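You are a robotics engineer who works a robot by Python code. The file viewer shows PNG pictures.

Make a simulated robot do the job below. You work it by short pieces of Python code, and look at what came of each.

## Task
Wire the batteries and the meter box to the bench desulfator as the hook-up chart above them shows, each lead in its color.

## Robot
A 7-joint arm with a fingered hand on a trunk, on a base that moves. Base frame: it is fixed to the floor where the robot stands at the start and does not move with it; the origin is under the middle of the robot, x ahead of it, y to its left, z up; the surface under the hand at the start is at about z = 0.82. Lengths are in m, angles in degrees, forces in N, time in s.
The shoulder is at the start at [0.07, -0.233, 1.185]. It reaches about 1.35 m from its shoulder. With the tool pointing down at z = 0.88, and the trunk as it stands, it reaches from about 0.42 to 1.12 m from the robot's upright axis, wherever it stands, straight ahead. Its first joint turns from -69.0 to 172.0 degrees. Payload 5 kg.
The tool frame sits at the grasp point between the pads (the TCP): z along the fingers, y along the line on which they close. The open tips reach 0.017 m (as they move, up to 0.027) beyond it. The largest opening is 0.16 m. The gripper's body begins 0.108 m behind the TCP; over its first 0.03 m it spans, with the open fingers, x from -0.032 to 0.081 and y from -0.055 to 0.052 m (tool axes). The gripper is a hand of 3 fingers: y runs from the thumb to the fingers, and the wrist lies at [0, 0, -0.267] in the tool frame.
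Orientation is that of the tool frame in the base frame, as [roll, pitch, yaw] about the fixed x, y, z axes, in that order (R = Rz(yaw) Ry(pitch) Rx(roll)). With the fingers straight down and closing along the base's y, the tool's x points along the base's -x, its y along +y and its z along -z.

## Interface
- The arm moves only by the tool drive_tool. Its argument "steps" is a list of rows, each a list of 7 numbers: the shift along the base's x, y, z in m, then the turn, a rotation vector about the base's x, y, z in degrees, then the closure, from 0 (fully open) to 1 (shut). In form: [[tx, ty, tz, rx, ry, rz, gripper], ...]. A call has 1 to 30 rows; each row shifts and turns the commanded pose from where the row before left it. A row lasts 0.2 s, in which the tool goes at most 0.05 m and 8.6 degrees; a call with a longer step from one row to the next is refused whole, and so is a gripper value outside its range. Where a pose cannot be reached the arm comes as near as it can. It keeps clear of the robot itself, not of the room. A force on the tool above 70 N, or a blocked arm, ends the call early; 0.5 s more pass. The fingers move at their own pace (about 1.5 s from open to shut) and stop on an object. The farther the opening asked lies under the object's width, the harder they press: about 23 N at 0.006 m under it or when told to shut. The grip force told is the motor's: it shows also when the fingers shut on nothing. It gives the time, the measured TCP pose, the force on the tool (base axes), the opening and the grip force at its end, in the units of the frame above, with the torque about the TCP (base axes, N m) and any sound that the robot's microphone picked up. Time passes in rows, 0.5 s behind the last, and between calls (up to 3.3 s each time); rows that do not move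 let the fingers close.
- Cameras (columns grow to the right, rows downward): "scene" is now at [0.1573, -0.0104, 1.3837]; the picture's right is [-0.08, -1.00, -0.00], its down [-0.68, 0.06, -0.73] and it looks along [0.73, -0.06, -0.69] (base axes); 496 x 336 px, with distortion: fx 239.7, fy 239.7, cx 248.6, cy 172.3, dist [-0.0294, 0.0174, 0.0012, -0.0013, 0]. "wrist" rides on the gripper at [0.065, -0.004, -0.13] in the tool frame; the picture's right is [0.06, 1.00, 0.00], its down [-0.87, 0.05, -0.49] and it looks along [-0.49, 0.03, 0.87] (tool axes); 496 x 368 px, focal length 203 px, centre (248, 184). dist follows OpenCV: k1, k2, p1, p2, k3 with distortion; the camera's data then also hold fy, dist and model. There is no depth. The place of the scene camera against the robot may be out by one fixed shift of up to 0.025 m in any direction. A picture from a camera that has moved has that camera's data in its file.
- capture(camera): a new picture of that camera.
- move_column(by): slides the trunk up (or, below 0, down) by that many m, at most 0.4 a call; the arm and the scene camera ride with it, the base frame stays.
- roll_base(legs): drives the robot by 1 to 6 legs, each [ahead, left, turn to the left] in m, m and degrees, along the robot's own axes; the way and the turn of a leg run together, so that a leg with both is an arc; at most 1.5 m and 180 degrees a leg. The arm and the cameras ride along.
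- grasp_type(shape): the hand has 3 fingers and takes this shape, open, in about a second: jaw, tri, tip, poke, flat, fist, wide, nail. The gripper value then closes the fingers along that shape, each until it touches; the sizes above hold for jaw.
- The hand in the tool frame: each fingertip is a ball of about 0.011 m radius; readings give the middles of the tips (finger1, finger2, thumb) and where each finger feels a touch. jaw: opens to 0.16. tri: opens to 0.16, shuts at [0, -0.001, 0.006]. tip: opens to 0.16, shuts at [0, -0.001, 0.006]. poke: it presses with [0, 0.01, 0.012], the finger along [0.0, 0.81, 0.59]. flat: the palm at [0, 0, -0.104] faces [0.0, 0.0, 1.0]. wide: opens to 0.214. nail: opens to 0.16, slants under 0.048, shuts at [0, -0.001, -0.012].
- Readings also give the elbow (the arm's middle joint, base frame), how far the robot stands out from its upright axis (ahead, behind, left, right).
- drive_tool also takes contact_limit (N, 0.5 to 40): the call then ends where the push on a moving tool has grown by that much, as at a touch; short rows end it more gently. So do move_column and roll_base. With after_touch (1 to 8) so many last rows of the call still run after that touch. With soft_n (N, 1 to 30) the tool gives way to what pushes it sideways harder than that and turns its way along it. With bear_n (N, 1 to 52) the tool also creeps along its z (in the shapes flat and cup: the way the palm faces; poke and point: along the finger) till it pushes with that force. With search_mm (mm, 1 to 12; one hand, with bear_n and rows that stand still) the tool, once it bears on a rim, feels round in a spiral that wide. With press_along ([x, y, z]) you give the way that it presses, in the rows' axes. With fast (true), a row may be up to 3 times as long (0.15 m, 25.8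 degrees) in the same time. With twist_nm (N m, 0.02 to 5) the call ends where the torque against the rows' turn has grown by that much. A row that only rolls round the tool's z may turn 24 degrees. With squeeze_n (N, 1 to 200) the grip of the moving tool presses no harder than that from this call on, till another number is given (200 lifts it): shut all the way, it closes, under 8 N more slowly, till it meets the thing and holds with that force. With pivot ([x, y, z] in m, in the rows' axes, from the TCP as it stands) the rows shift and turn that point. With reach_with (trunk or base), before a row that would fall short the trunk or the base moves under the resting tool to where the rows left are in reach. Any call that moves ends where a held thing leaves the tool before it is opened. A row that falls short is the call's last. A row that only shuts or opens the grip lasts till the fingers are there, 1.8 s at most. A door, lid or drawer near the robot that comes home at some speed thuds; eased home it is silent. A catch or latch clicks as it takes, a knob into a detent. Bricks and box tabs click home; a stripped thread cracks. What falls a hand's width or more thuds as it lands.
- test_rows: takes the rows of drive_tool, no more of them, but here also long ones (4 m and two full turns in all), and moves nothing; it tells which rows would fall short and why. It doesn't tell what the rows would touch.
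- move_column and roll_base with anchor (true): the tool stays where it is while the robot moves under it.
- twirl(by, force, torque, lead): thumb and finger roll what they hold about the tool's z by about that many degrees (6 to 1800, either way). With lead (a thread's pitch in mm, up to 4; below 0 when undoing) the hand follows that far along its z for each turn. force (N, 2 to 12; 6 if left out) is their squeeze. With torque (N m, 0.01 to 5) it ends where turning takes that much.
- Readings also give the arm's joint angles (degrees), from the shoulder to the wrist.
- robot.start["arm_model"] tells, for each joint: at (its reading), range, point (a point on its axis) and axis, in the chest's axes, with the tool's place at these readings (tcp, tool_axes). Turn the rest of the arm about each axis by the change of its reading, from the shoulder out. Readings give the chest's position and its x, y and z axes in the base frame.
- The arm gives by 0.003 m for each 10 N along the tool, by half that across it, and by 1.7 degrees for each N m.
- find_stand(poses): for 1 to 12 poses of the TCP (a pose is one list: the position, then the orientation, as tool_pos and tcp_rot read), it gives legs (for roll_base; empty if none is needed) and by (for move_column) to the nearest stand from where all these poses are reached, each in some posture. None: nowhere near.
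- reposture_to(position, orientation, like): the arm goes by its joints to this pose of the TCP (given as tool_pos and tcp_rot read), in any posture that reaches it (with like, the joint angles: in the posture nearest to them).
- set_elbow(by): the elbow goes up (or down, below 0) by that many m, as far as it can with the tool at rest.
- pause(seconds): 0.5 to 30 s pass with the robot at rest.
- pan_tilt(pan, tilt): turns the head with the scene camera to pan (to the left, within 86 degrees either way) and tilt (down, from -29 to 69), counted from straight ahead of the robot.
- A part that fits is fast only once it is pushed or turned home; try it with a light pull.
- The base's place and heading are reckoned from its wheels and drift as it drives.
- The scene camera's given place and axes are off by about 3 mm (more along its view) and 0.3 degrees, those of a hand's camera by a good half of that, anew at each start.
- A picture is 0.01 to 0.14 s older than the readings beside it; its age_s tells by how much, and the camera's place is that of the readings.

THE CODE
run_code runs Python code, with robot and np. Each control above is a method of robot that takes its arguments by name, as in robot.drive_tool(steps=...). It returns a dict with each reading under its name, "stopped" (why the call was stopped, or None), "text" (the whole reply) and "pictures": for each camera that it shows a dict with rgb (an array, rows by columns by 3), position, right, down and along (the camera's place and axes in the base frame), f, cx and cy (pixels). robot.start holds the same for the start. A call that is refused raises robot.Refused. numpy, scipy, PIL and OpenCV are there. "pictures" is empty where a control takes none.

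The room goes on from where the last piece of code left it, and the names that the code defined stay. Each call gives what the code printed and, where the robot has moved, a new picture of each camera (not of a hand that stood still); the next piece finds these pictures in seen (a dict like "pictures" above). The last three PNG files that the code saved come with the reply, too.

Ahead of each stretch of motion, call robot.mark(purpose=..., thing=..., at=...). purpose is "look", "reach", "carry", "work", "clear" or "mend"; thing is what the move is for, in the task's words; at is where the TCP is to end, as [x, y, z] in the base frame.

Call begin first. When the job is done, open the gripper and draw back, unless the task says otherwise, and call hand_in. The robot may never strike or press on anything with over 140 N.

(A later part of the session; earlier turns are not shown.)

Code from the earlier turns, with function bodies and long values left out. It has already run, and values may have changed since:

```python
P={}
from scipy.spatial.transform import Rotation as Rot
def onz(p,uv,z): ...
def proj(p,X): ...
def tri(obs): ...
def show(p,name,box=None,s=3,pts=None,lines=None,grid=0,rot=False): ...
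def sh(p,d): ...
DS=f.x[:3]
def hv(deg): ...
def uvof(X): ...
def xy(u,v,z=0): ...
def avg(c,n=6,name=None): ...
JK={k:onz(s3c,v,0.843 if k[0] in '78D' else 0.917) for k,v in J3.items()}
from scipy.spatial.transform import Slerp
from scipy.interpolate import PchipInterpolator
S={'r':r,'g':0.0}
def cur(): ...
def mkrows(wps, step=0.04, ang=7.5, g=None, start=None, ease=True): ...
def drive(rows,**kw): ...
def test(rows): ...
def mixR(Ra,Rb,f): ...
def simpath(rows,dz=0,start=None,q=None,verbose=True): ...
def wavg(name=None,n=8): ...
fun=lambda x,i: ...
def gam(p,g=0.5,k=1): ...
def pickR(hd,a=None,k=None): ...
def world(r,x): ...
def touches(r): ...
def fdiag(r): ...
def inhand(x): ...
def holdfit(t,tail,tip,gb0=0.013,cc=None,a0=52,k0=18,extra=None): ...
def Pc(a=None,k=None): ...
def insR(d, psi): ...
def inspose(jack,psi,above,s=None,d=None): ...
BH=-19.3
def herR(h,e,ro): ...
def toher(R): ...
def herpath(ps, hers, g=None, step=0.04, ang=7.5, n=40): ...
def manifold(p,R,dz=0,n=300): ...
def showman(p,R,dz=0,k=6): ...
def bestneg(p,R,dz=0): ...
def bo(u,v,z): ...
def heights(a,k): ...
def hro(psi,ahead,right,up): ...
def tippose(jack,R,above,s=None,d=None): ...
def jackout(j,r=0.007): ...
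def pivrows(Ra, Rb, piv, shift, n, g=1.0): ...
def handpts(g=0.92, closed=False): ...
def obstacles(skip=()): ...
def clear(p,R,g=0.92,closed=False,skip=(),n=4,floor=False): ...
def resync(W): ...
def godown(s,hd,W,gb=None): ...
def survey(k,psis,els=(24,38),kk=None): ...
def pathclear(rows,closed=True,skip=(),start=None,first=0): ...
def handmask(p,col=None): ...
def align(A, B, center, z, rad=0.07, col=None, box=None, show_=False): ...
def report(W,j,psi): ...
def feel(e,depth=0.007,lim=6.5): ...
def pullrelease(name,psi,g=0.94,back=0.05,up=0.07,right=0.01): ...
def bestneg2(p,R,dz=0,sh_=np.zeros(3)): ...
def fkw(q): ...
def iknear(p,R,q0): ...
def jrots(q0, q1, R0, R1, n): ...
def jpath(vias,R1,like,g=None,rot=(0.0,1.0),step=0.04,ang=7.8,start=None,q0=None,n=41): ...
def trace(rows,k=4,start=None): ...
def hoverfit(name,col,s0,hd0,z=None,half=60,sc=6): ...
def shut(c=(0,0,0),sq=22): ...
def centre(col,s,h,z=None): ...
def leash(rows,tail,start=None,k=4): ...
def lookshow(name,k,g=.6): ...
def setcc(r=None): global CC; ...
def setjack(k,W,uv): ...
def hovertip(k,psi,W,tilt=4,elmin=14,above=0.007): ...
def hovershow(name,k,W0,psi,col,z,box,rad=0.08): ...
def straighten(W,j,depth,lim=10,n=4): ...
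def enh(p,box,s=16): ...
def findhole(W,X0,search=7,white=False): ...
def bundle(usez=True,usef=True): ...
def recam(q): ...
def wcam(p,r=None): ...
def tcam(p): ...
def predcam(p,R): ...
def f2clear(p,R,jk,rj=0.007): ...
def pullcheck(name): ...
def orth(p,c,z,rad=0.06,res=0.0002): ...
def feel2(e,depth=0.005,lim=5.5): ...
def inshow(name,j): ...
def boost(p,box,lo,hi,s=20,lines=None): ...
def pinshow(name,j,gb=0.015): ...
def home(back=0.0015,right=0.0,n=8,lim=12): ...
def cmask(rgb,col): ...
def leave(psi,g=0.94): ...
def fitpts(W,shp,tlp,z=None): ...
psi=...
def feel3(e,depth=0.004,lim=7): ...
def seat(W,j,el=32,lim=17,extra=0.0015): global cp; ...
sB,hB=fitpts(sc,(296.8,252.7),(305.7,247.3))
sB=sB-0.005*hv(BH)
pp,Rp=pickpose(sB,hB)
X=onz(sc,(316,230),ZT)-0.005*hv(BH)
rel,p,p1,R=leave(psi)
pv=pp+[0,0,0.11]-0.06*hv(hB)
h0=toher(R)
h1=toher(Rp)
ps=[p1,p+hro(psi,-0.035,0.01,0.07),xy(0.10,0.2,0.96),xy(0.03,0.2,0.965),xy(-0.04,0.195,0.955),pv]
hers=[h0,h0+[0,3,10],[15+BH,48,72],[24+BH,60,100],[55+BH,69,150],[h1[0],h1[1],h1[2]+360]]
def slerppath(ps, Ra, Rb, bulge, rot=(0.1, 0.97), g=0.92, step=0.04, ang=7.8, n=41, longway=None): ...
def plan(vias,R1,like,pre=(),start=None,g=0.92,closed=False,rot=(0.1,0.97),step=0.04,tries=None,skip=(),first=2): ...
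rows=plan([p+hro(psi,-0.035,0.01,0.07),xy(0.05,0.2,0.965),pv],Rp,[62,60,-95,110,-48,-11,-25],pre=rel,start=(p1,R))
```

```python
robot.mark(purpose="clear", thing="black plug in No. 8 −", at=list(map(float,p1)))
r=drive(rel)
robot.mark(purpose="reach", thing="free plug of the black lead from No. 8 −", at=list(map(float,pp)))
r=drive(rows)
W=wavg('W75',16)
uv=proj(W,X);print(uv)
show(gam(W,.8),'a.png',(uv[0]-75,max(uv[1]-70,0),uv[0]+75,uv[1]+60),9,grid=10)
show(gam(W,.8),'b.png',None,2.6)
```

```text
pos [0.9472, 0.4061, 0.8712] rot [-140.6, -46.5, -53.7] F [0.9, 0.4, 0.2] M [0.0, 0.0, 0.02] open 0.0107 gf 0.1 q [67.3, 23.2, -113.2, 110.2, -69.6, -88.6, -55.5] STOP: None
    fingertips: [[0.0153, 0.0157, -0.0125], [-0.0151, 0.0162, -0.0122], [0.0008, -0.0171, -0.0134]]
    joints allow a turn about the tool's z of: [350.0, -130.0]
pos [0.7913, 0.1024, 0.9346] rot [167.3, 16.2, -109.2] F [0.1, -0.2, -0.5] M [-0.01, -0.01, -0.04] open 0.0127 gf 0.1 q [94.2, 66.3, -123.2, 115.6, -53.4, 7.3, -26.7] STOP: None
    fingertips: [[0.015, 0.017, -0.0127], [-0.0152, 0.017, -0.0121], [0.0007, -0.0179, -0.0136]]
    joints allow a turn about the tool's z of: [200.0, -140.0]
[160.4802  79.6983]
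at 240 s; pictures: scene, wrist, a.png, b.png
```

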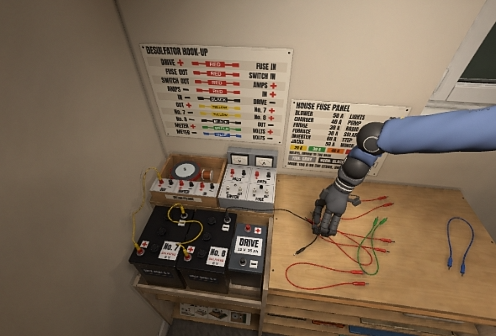

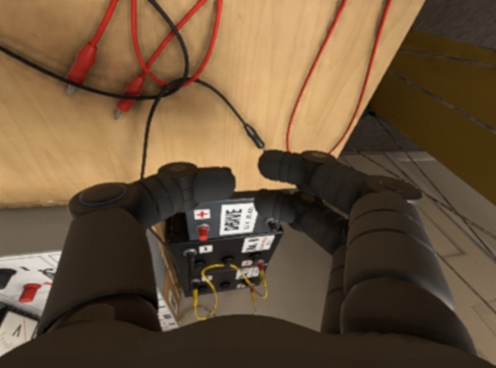

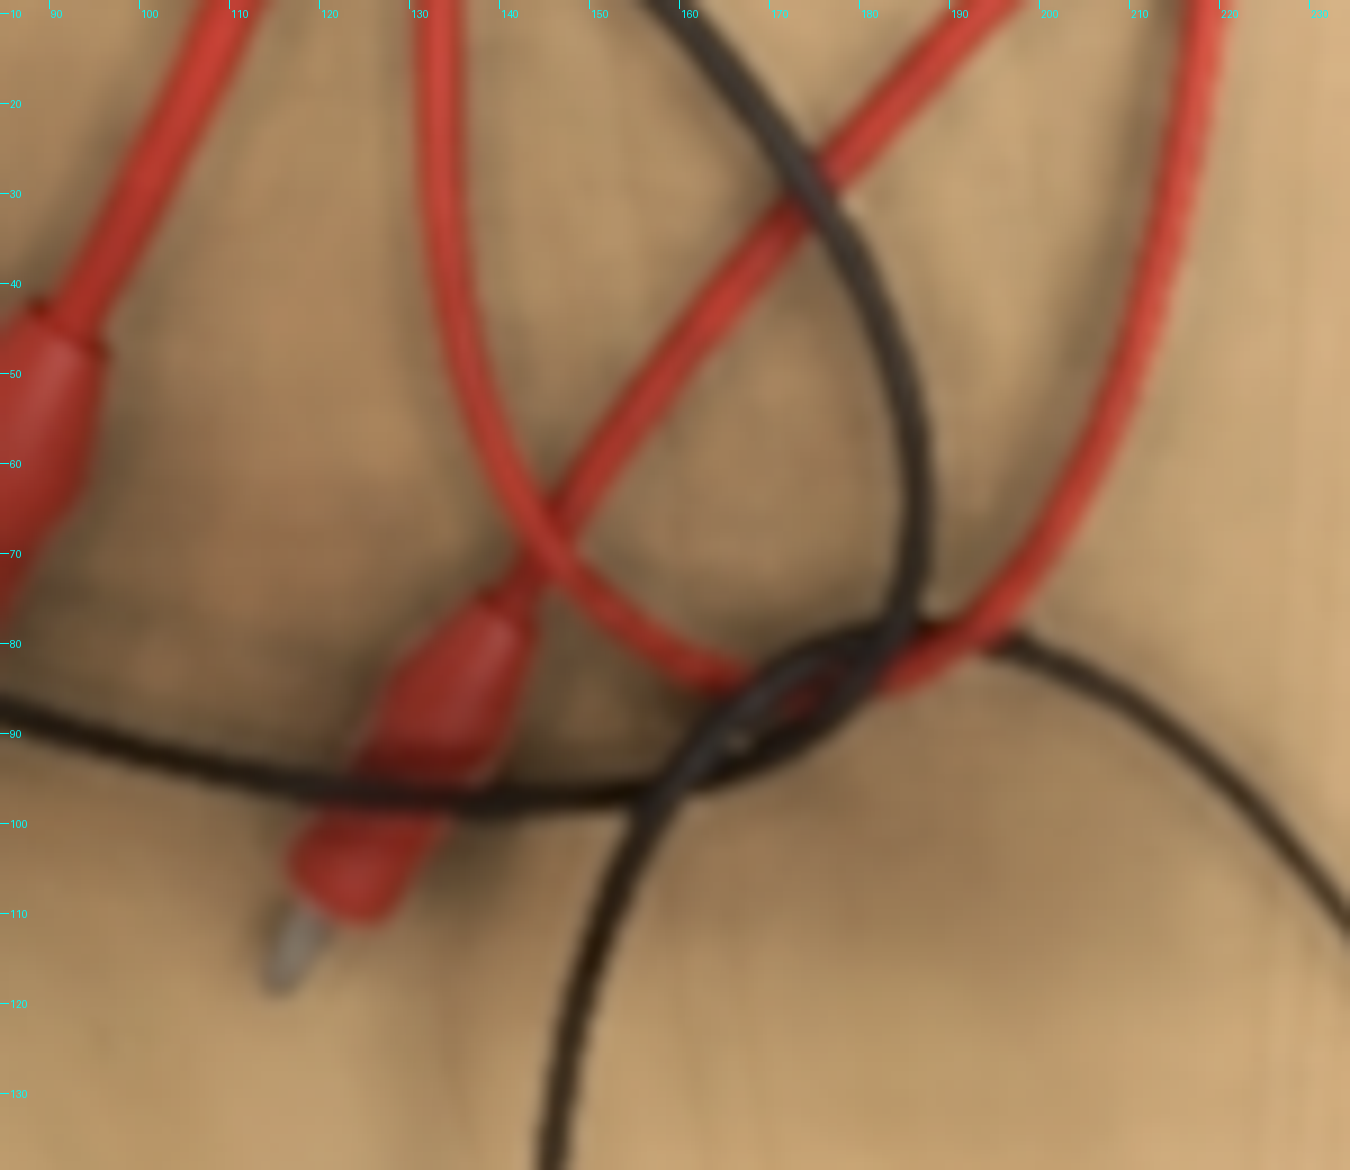

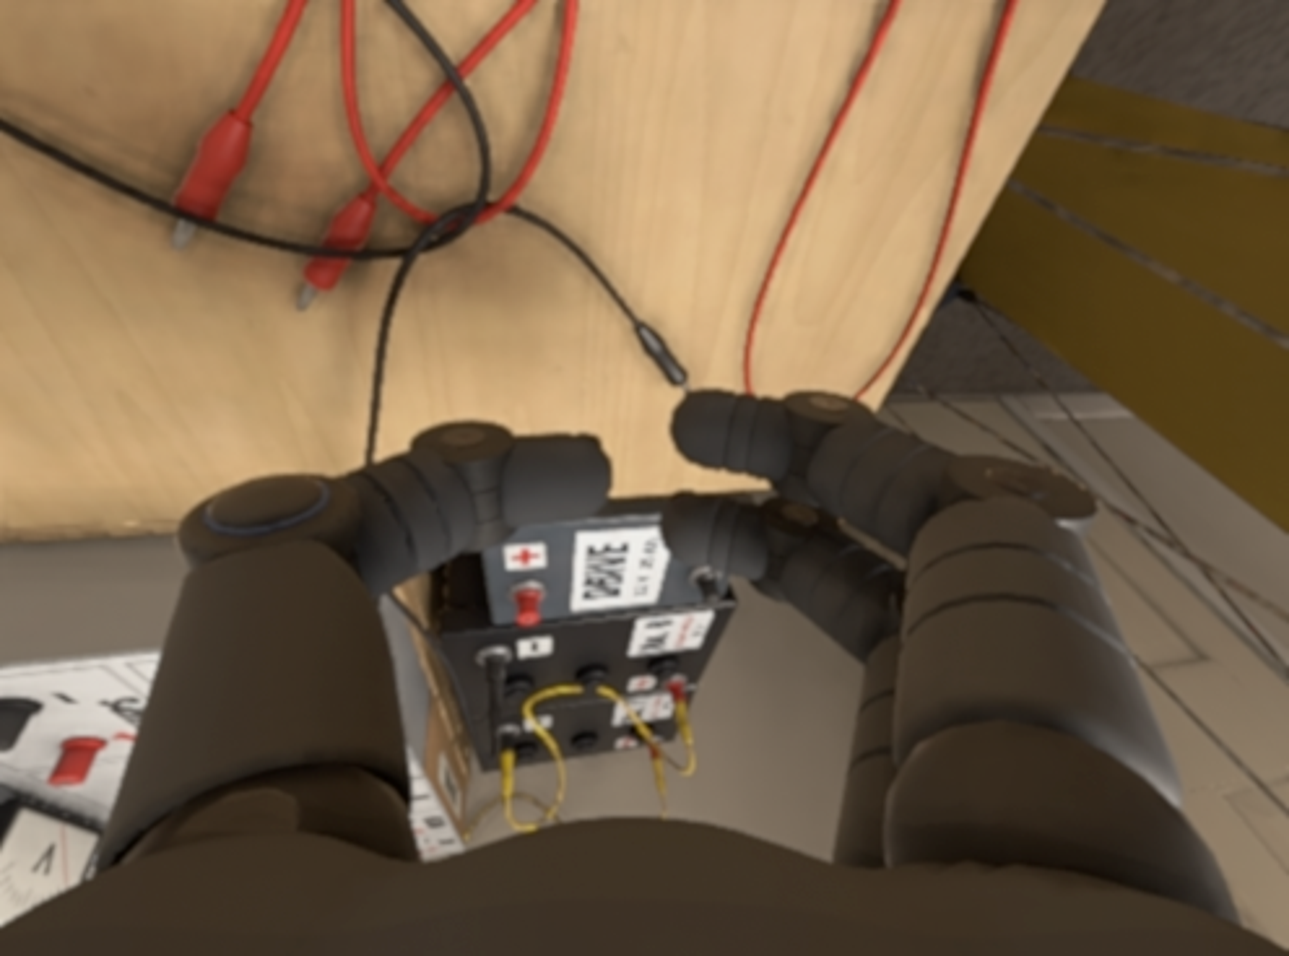

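```python
sc=sh(avg('scene',24),DS);P['s11']=sc
show(gam(sc,.7),'a.png',(205,180,335,265),11,grid=10)
show(gam(W,.6),'b.png',(110,70,270,320),5,grid=10)
show(gam(P['W74'],.55),'c.png',(200,0,496,190),4.5,grid=20)
```

```text
noise 0.7406800192225603
at 240 s; pictures: a.png, b.png, c.png
```

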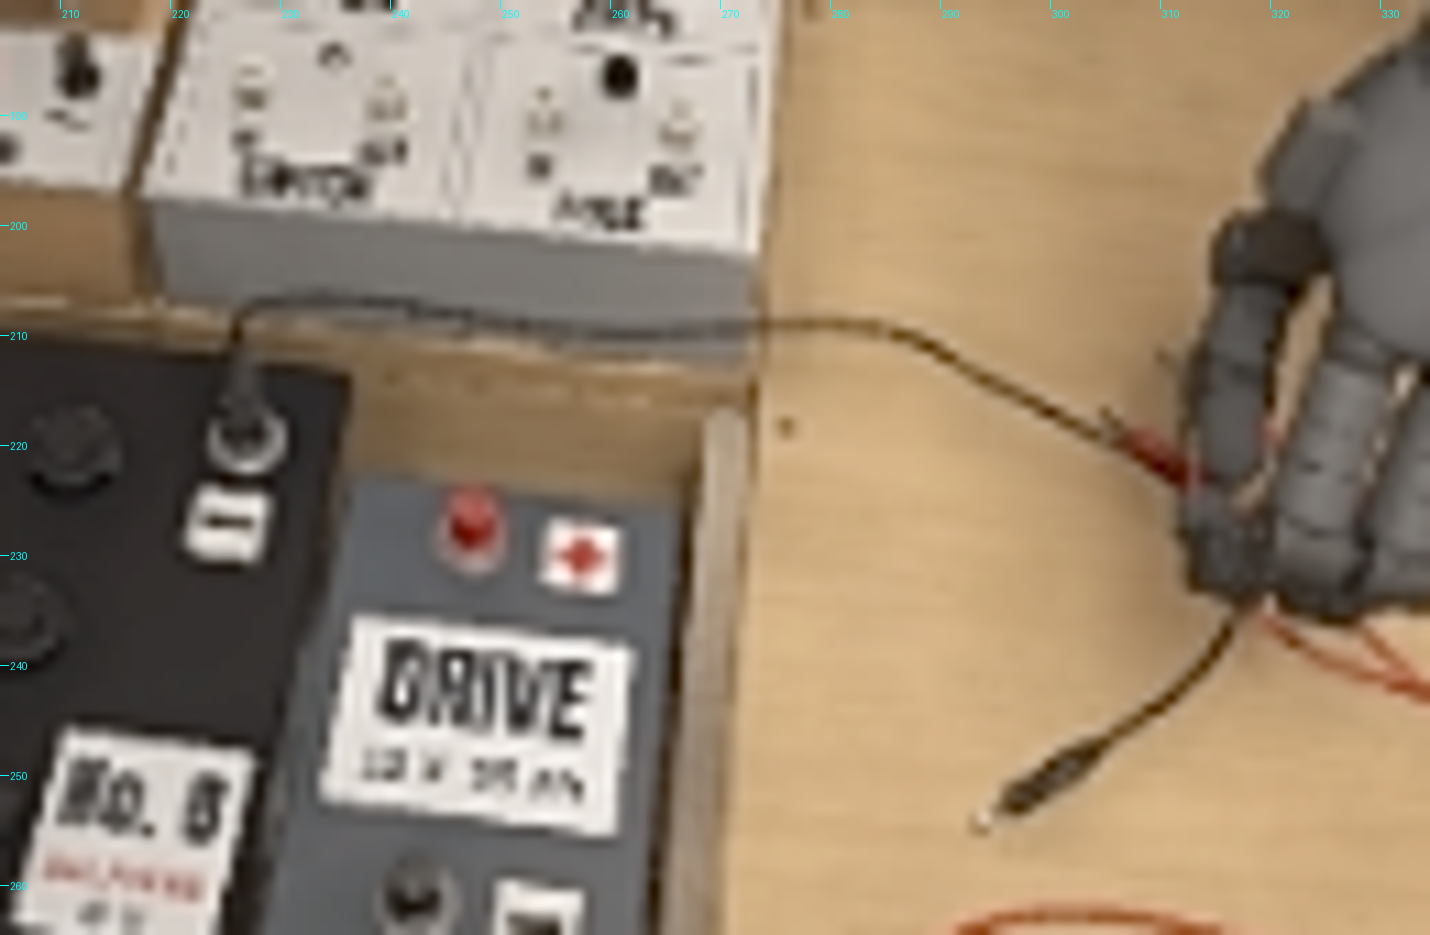

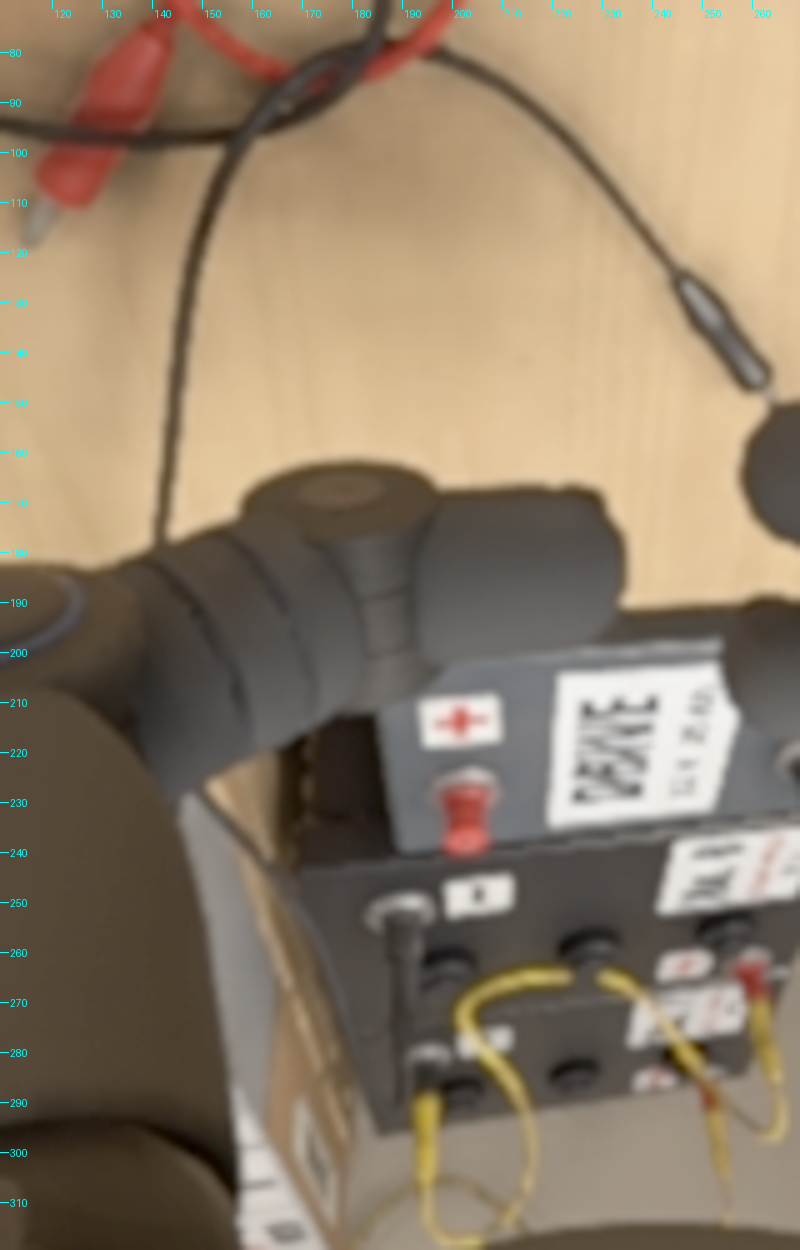

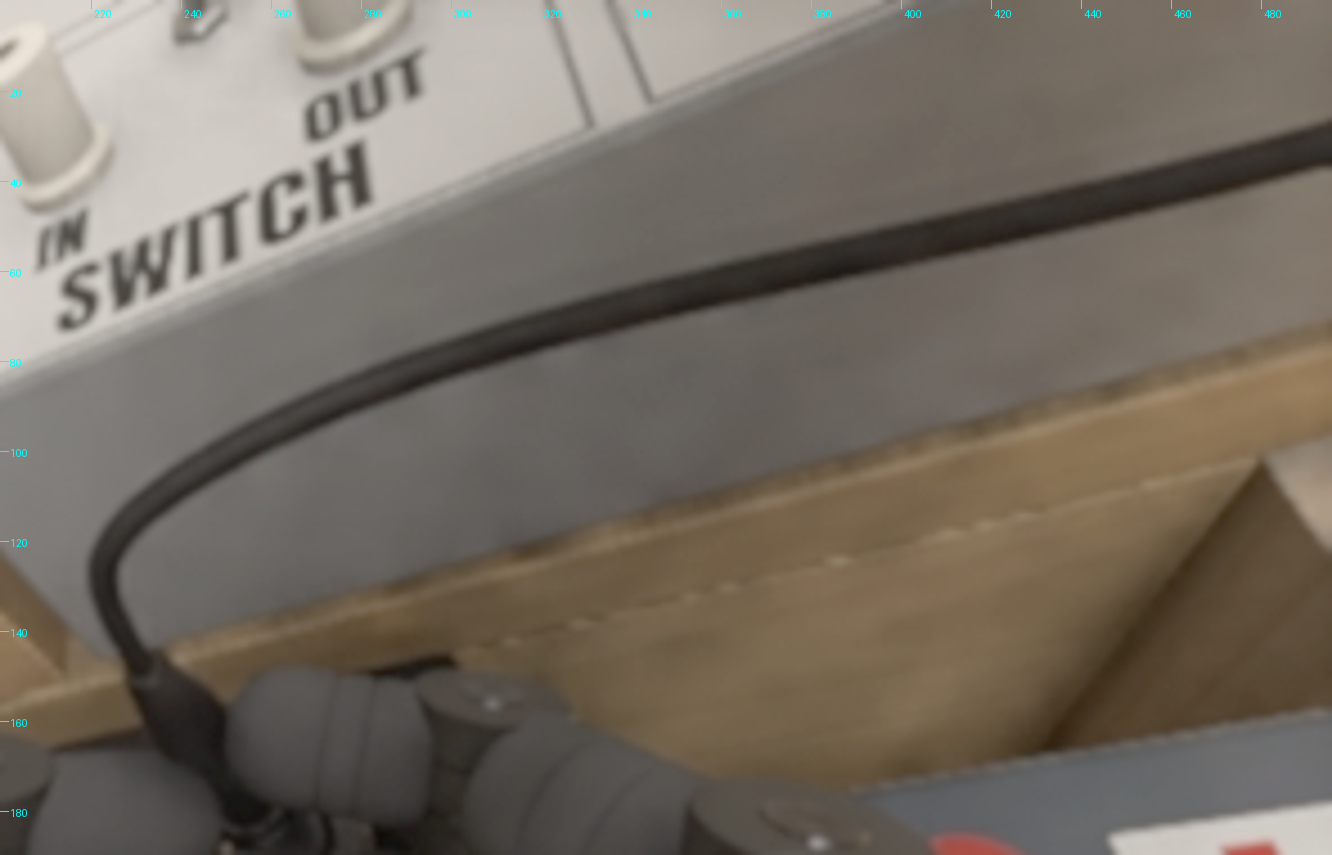

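```python
def densify(L,n=200):
    L=np.array(L,float);t=np.r_[0,np.cumsum(np.linalg.norm(np.diff(L,axis=0),axis=1))];return PchipInterpolator(t,L)(np.linspace(0,t[-1],n))
def tricurve(A,pa,B,pb,zs=np.arange(0.815,0.94,0.0005),off=np.zeros(3)):
    cb=densify(pb,600);o=[]
    for uv in pa:
        Xs=np.array([onz(A,uv,z) for z in zs])+off;q=np.array([proj(B,x) for x in Xs]);d=np.linalg.norm(q[:,None]-cb[None],axis=2).min(1);i=np.argmin(d)
        print(uv,np.round(uvof(Xs[i]),3),'miss %.1f px'%d[i]);o.append(Xs[i])
    return np.array(o)
SOFF=-0.005*hv(BH)
cs=[(228,207.5),(235,206.8),(245,208.2),(255,209.5),(262,209.7),(272,209),(280,209),(286,210),(292,213),(298,216.3),(305,219.8),(310,222.5)]
a=tricurve(sc,cs[:6],P['W74'],[(231,143),(223,127),(230,113),(262,95),(320,73),(400,54),(495,31)],off=SOFF)
b=tricurve(sc,cs[3:],W,[(170,84),(158,97),(150,114),(145.5,140),(142,176),(141,195),(143,213),(149,228),(164,243),(172,255)],off=SOFF)
print(np.round(uvof(onz(W,(178,81),0.828)),3))
```

```text
(228, 207.5) [0.189 0.249 0.907] miss 0.3 px
(235, 206.8) [0.161 0.253 0.911] miss 0.2 px
(245, 208.2) [0.122 0.254 0.908] miss 0.2 px
(255, 209.5) [0.084 0.261 0.896] miss 0.2 px
(262, 209.7) [0.058 0.283 0.87 ] miss 8.2 px
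(272, 209) [0.017 0.326 0.825] miss 12.1 px
(255, 209.5) [0.088 0.309 0.832] miss 4.3 px
(262, 209.7) [0.058 0.298 0.85 ] miss 2.6 px
(272, 209) [0.018 0.287 0.876] miss 3.0 px
(280, 209) [-0.013  0.277  0.894] miss 1.3 px
(286, 210) [-0.037  0.28   0.888] miss 0.0 px
(292, 213) [-0.063  0.279  0.874] miss 0.1 px
(298, 216.3) [-0.088  0.273  0.864] miss 0.1 px
(305, 219.8) [-0.116  0.265  0.856] miss 0.2 px
(310, 222.5) [-0.137  0.259  0.85 ] miss 0.1 px
[-0.164  0.23   0.828]
at 240 s; pictures: none, as the robot has not moved
```

```python
Rh=pickR(85+BH,85,0.01)
ph=xy(-0.06,0.279,0.838);p,R=cur()
rows=mkrows([(xy(-0.085,0.255,0.925),mixR(R,Rh,.7),0.82),(ph+[0,0,0.055],Rh,0.8),(ph,Rh,0.8)],step=0.025)
print(len(rows),pathclear(rows,closed=False),simpath(rows,verbose=False));test(rows)
robot.mark(purpose="mend", thing="black cord hooked under two other leads", at=list(map(float,ph)))
r=drive(rows)
W=wavg('W76');show(gam(W,.7),'a.png',None,2.4)
sc=sh(avg('scene',8),DS);show(gam(sc,.7),'b.png',(215,170,365,275),8,grid=10)
```

```text
9 (6, ('boxes', (0.0561, 'f2d'))) (array([  79.7004,   50.4701, -112.5414,  102.6063,  -56.6672,  -11.487 ,  -16.4117]), (np.float64(6.23266587594185e-16), np.float64(23.969164309672607)))
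9 every row is in reach
fingertips at the last pose, as now bent (base frame): [[0.886, 0.141, 0.848], [0.898, 0.168, 0.851], [0.924, 0.14, 0.851]]
pos [0.9055, 0.1497, 0.8369] rot [-179.8, 5.1, -114.2] F [0.4, 0.1, 0.3] M [0.0, 0.02, 0.02] open 0.0302 gf 0.1 q [87.4, 48.2, -123.8, 104.7, -50.5, -9.7, -12.6] STOP: None
    fingertips: [[0.0152, 0.0262, -0.0108], [-0.0149, 0.0259, -0.0118], [-0.0001, -0.0275, -0.0138]]
    joints allow a turn about the tool's z of: [190.0, -160.0]
noise 0.6905074904238694
at 242 s; pictures: scene, wrist, a.png, b.png
```

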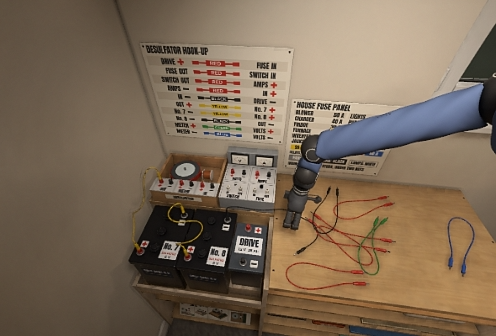

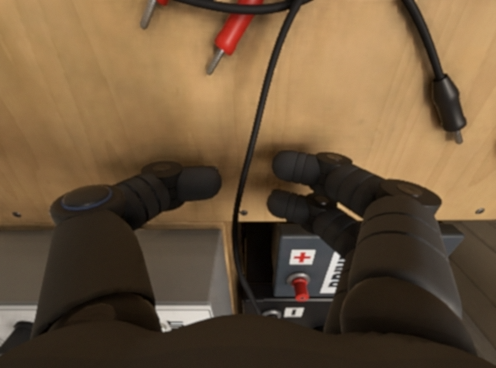

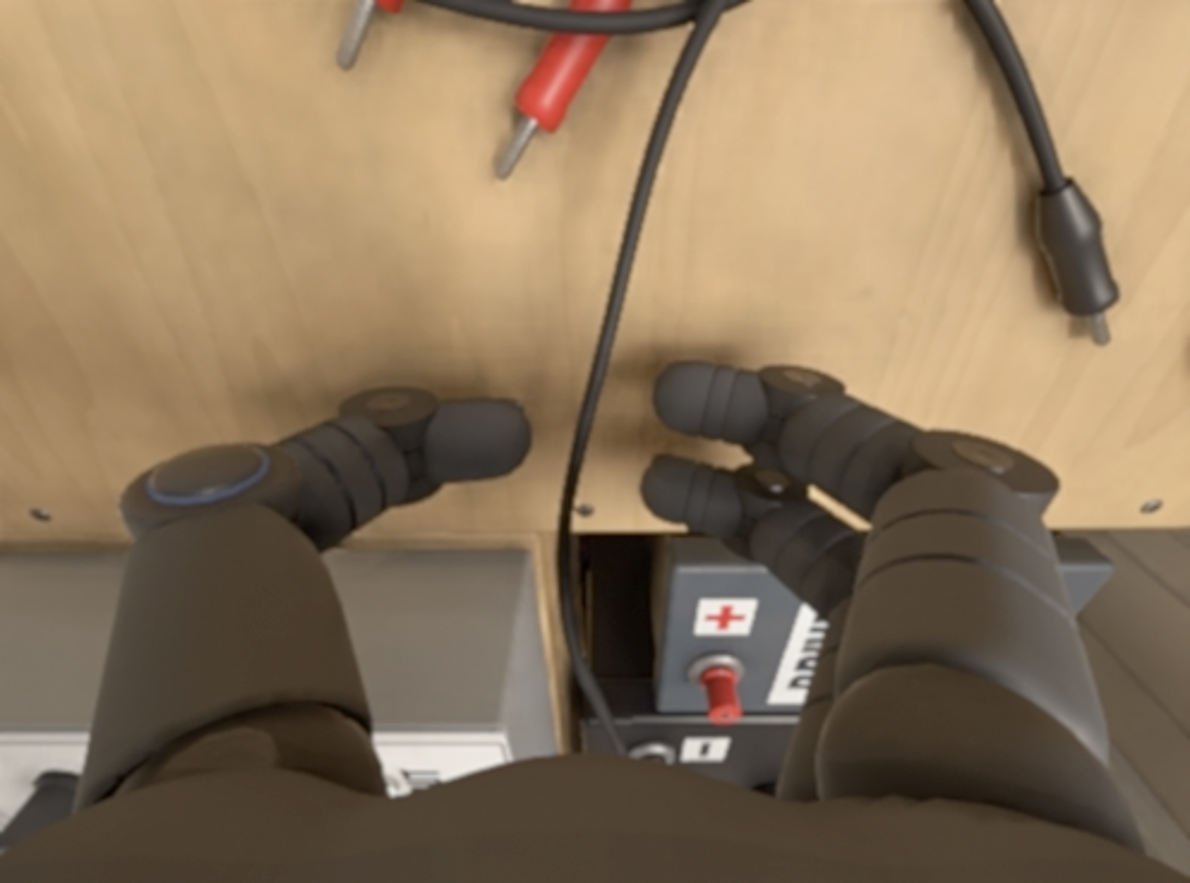

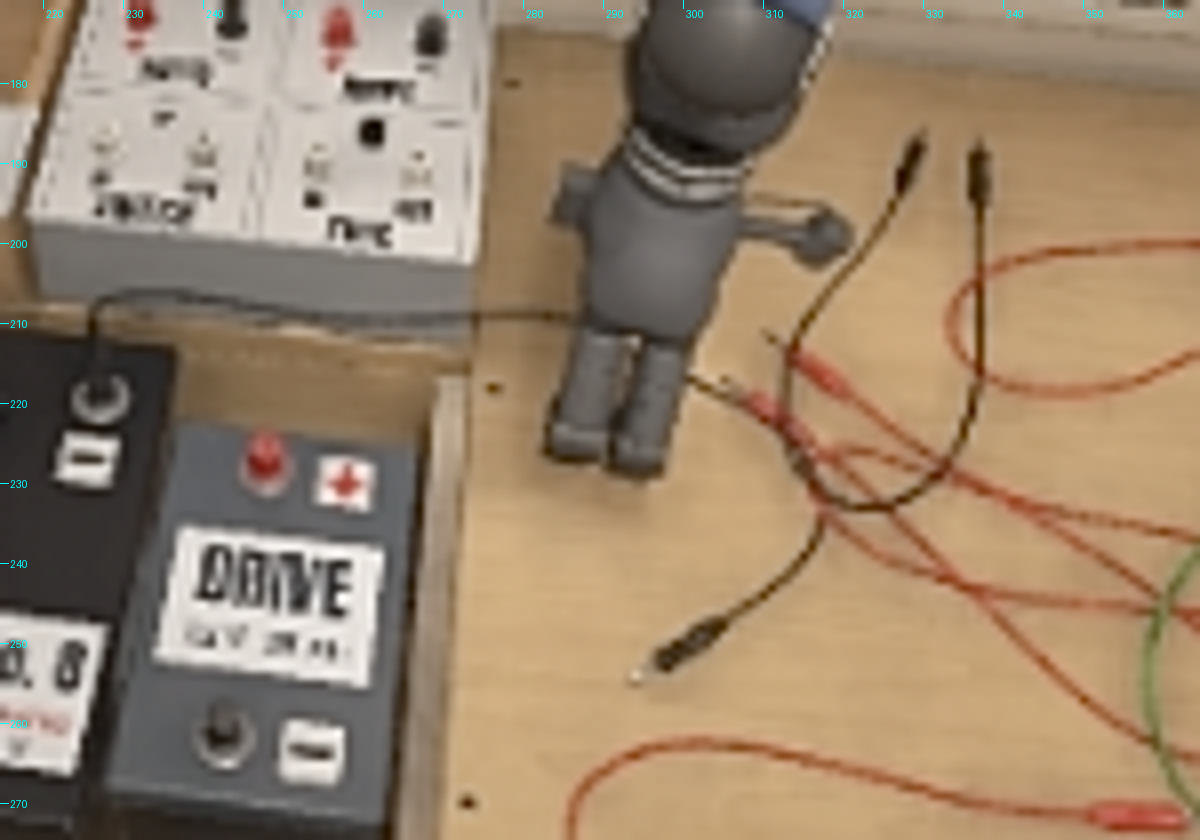

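```python
p,R=cur();pa=xy(-0.11,0.268,0.885)
robot.mark(purpose="mend", thing="black cord hooked under two other leads", at=list(map(float,pa)))
r=drive([[0,0,0,0,0,0,1.0]]+mkrows([(p+[0,0,0.025],R,1.0),(pa,R,1.0)],step=0.015),squeeze_n=10)
W=wavg('W77');show(gam(W,.7),'a.png',None,2.4)
```

```text
pos [0.8855, 0.1096, 0.8864] rot [-179.6, 4.9, -114.2] F [5.0, 21.2, -1.5] M [-0.43, 0.12, -0.02] open 0.0001 gf 10.6 q [92.0, 54.6, -124.0, 109.9, -53.9, -8.9, -14.3] STOP: None
    fingertips: [[0.0154, 0.0059, -0.0116], [-0.0151, 0.0089, -0.0101], [-0.0002, -0.0077, -0.0137]]
    joints allow a turn about the tool's z of: [190.0, -160.0]
at 246 s; pictures: scene, wrist, a.png
```

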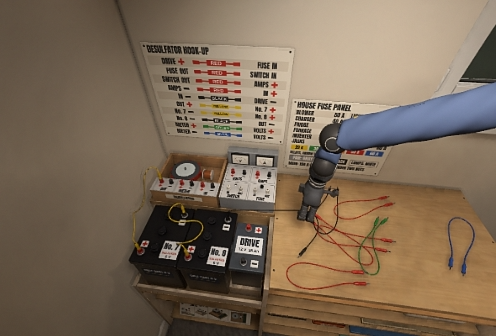

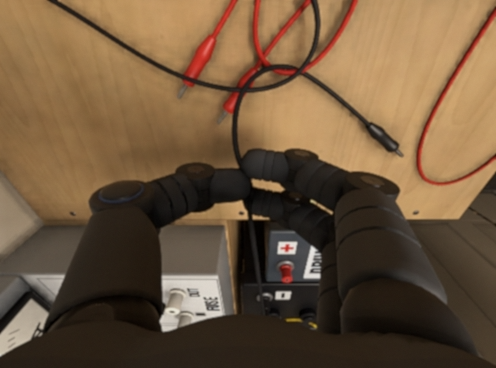

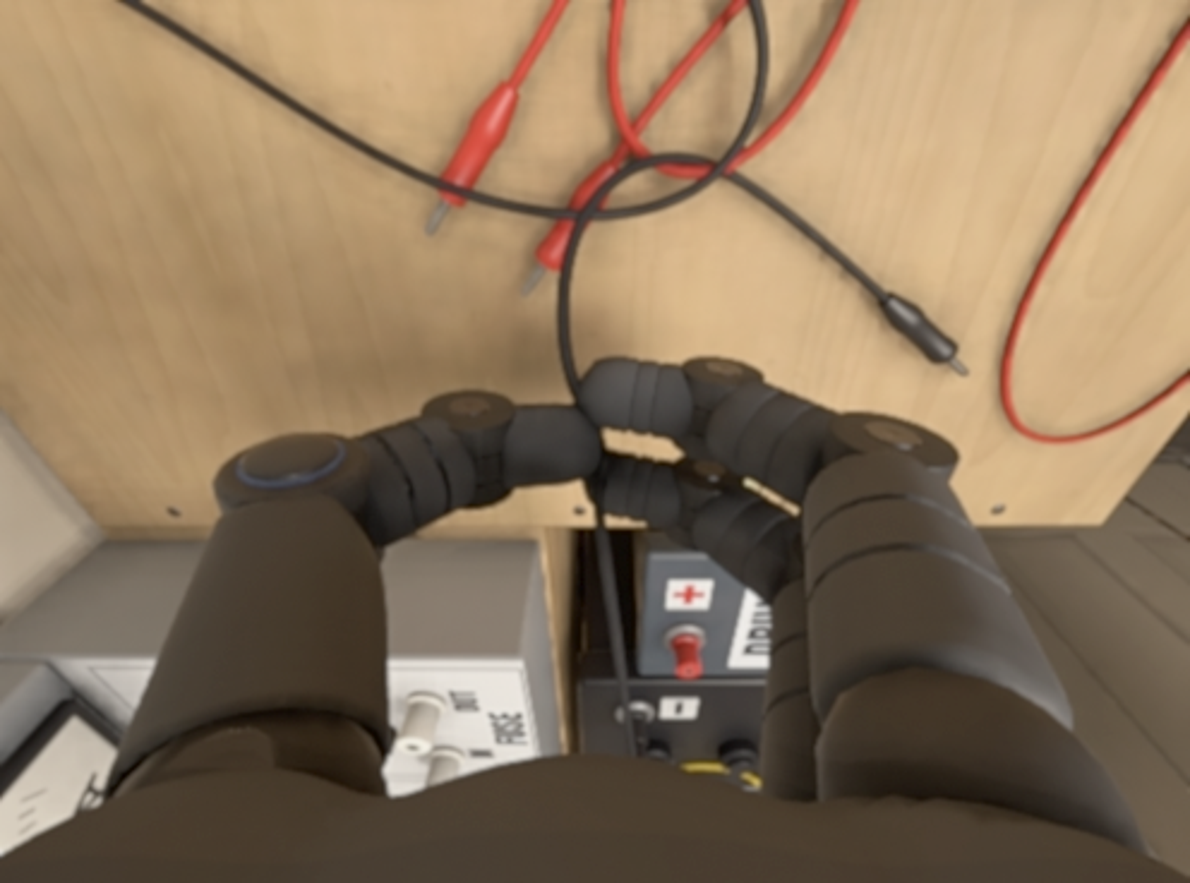

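```python
p,R=cur();anchor=JK['8-']+[0,0,0.04];print('radius',np.linalg.norm(p-anchor),np.round(uvof(p),3))
pa=xy(-0.078,0.255,0.975)
robot.mark(purpose="mend", thing="black cord hooked under two other leads", at=list(map(float,pa)))
r=drive(mkrows([(xy(-0.088,0.266,0.893),R,1.0)],step=0.012))
r=drive(mkrows([(xy(-0.086,0.26,0.935),R,1.0),(pa,R,1.0)],step=0.012),contact_limit=3)
W=wavg('W78');show(gam(W,.7),'a.png',None,2.4)
sc=sh(avg('scene',8),DS);show(gam(sc,.7),'b.png',(215,170,365,275),8,grid=10)
```

```text
radius 0.2983172040988103 [-0.101  0.27   0.886]
pos [0.8846, 0.1158, 0.8937] rot [-179.7, 4.9, -114.1] F [2.2, 10.6, 0.0] M [-0.23, 0.05, -0.02] open 0.0001 gf 10.4 q [92.1, 53.8, -124.0, 110.3, -54.2, -9.1, -13.0] STOP: None
    fingertips: [[0.0154, 0.0059, -0.0116], [-0.0147, 0.0083, -0.0098], [-0.0002, -0.0077, -0.0137]]
    joints allow a turn about the tool's z of: [190.0, -160.0]
pos [0.8801, 0.1328, 0.9529] rot [-179.7, 4.8, -114.1] F [2.6, 9.0, -3.1] M [-0.2, 0.06, 0.01] open 0.0001 gf 9.9 q [97.1, 54.4, -122.3, 114.9, -59.3, -7.0, -8.6] STOP: stopped in row 8: the force on the tool changed by as much as was asked; the commanded pose now lies on the row's line, as far along as the tool got
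    fingertips: [[0.0154, 0.0059, -0.0116], [-0.0152, 0.0072, -0.0105], [-0.0002, -0.0077, -0.0137]]
    joints allow a turn about the tool's z of: [180.0, -160.0]
    stopped in row 8: the force on the tool changed by as much as was asked; the commanded pose now lies on the row's line, as far along as the tool got
noise 0.6902422664988782
at 250 s; pictures: scene, wrist, a.png, b.png
```

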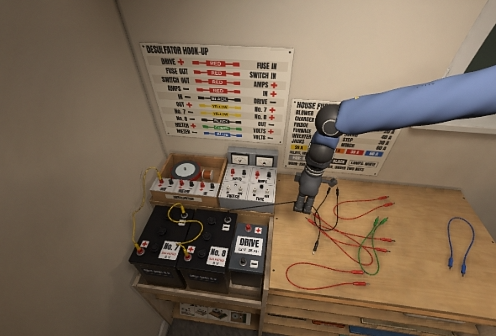

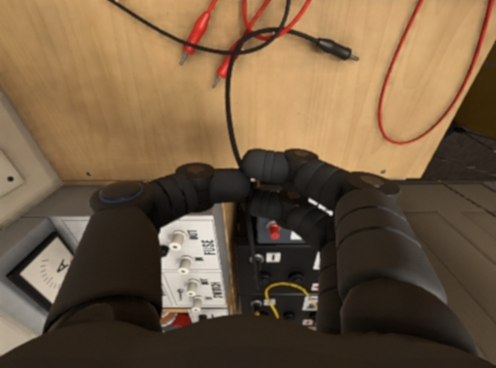

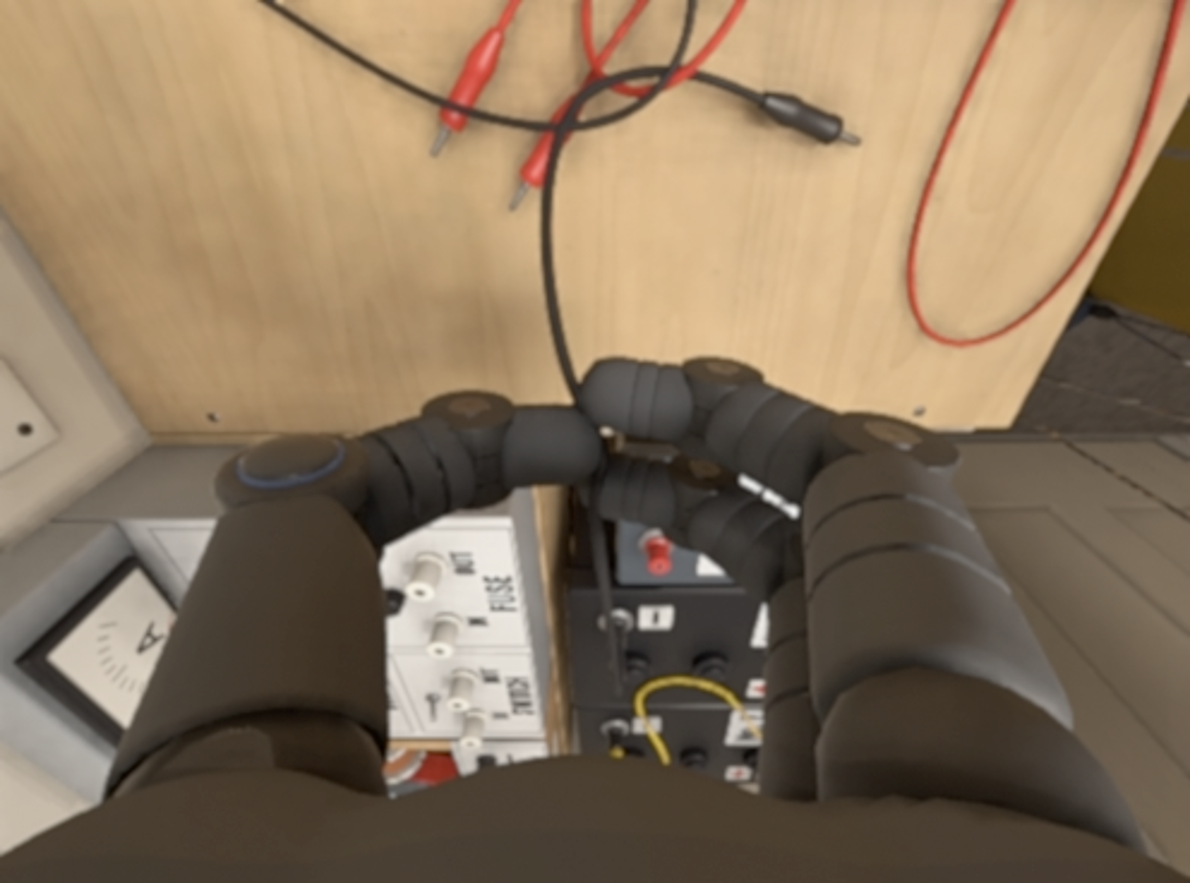

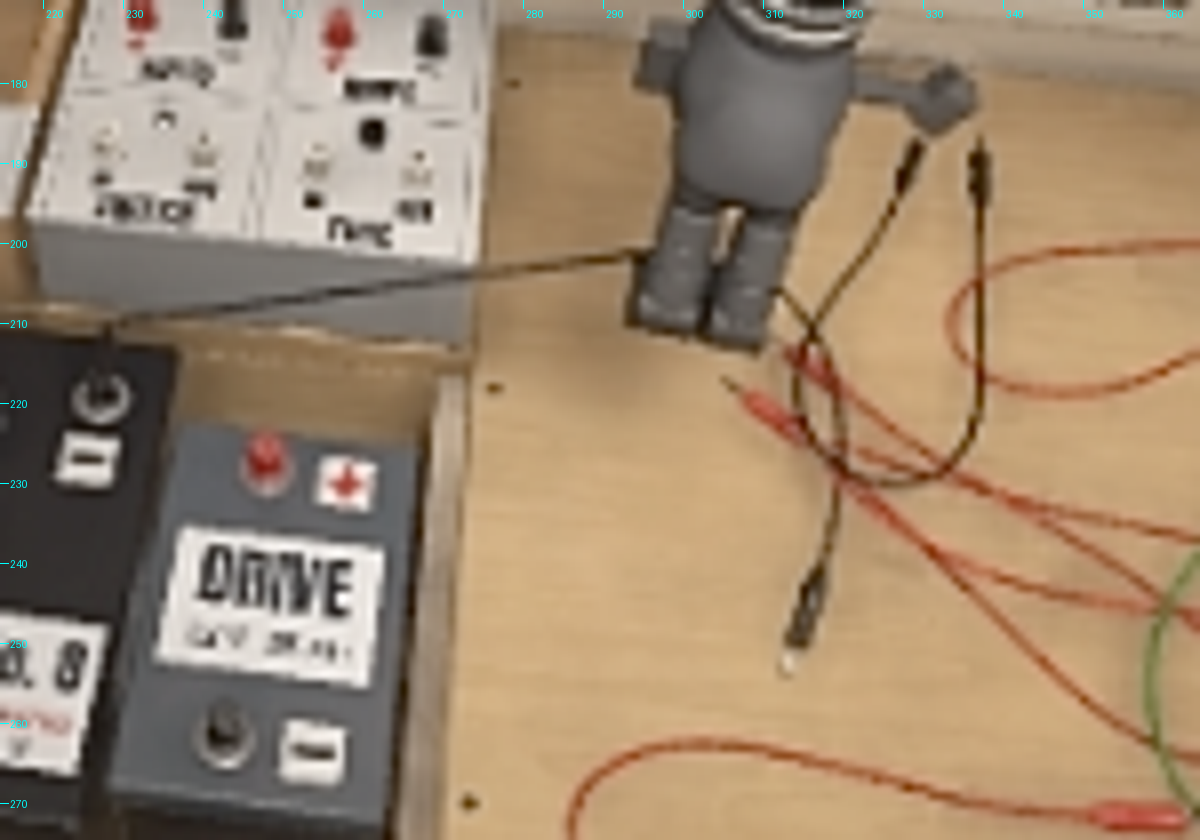

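```python
p,R=cur()
def onarc(v,z,rad=0.258):
    a=uvof(anchor);return xy(a[0]-np.sqrt(rad**2-(v-a[1])**2-(z-a[2])**2),v,z)
pa=onarc(0.31,1.045);print(np.round(uvof(p),3),np.round(uvof(onarc(0.265,0.96)),3),np.round(uvof(pa),3))
robot.mark(purpose="mend", thing="black cord hooked under two other leads", at=list(map(float,pa)))
rows=mkrows([(onarc(0.265,0.96),R,1.0),(onarc(0.29,1.0),R,1.0),(pa,R,1.0)],step=0.014);test(rows)
r=drive(rows)
W=wavg('W79');show(gam(W,.7),'a.png',None,2.4)
sc=sh(avg('scene',8),DS);show(gam(sc,.7),'b.png',(215,160,365,275),8,grid=10)
```

```text
[-0.081  0.257  0.953] [-0.05   0.265  0.96 ] [0.003 0.31  1.045]
12 every row is in reach
fingertips at the last pose, as now bent (base frame): [[0.946, 0.18, 1.057], [0.956, 0.208, 1.059], [0.965, 0.188, 1.061]]
pos [0.9585, 0.193, 1.0462] rot [-179.7, 4.9, -114.1] F [0.4, 1.8, -2.1] M [-0.06, -0.01, 0.01] open 0.0001 gf 10.4 q [102.4, 46.5, -117.9, 109.4, -64.8, 1.7, -4.4] STOP: None
    fingertips: [[0.0154, 0.0059, -0.0116], [-0.0151, 0.0046, -0.0115], [-0.0002, -0.0077, -0.0137]]
    joints allow a turn about the tool's z of: [180.0, -170.0]
noise 0.7903716448856406
at 254 s; pictures: scene, wrist, a.png, b.png
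```

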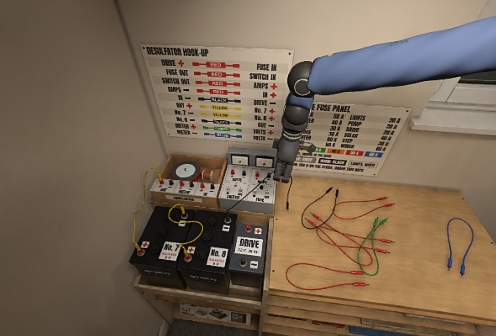

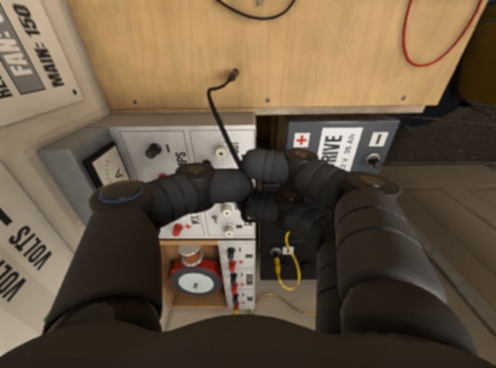

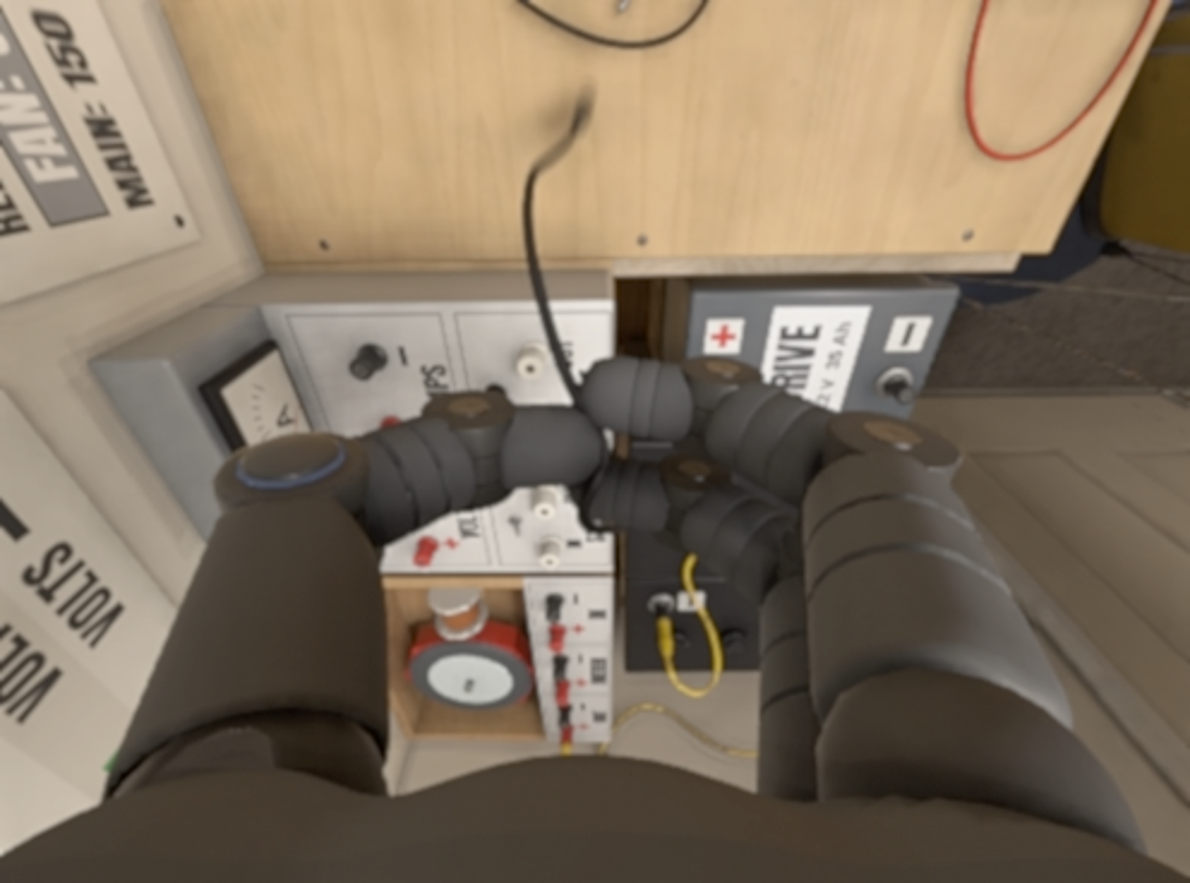

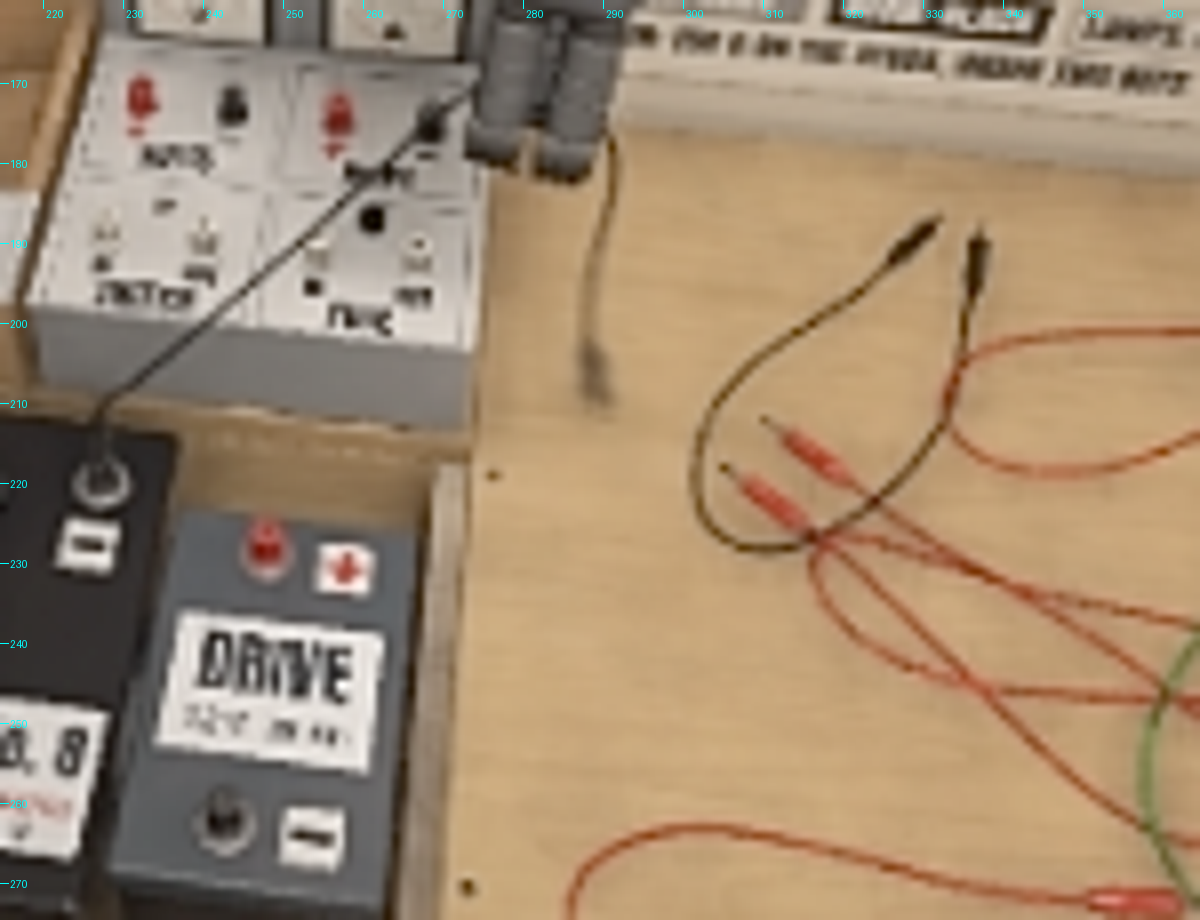

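```python
s2=dict(sc);s2['position']=np.array(sc['position'])+SOFF
X=tri([(s2,(289,210)),(W,(240,45))]);print(X)
X=X[0] if isinstance(X,tuple) else X
print(np.round(uvof(X),3),np.round(uvof(cur()[0]),3))
```

```text
(array([0.9462, 0.1258, 0.837 ]), [array([3. , 0.7]), array([-0.9, 10.9])])
[-0.066  0.321  0.837] [0.002 0.311 1.046]
at 254 s; pictures: none, as the robot has not moved
```

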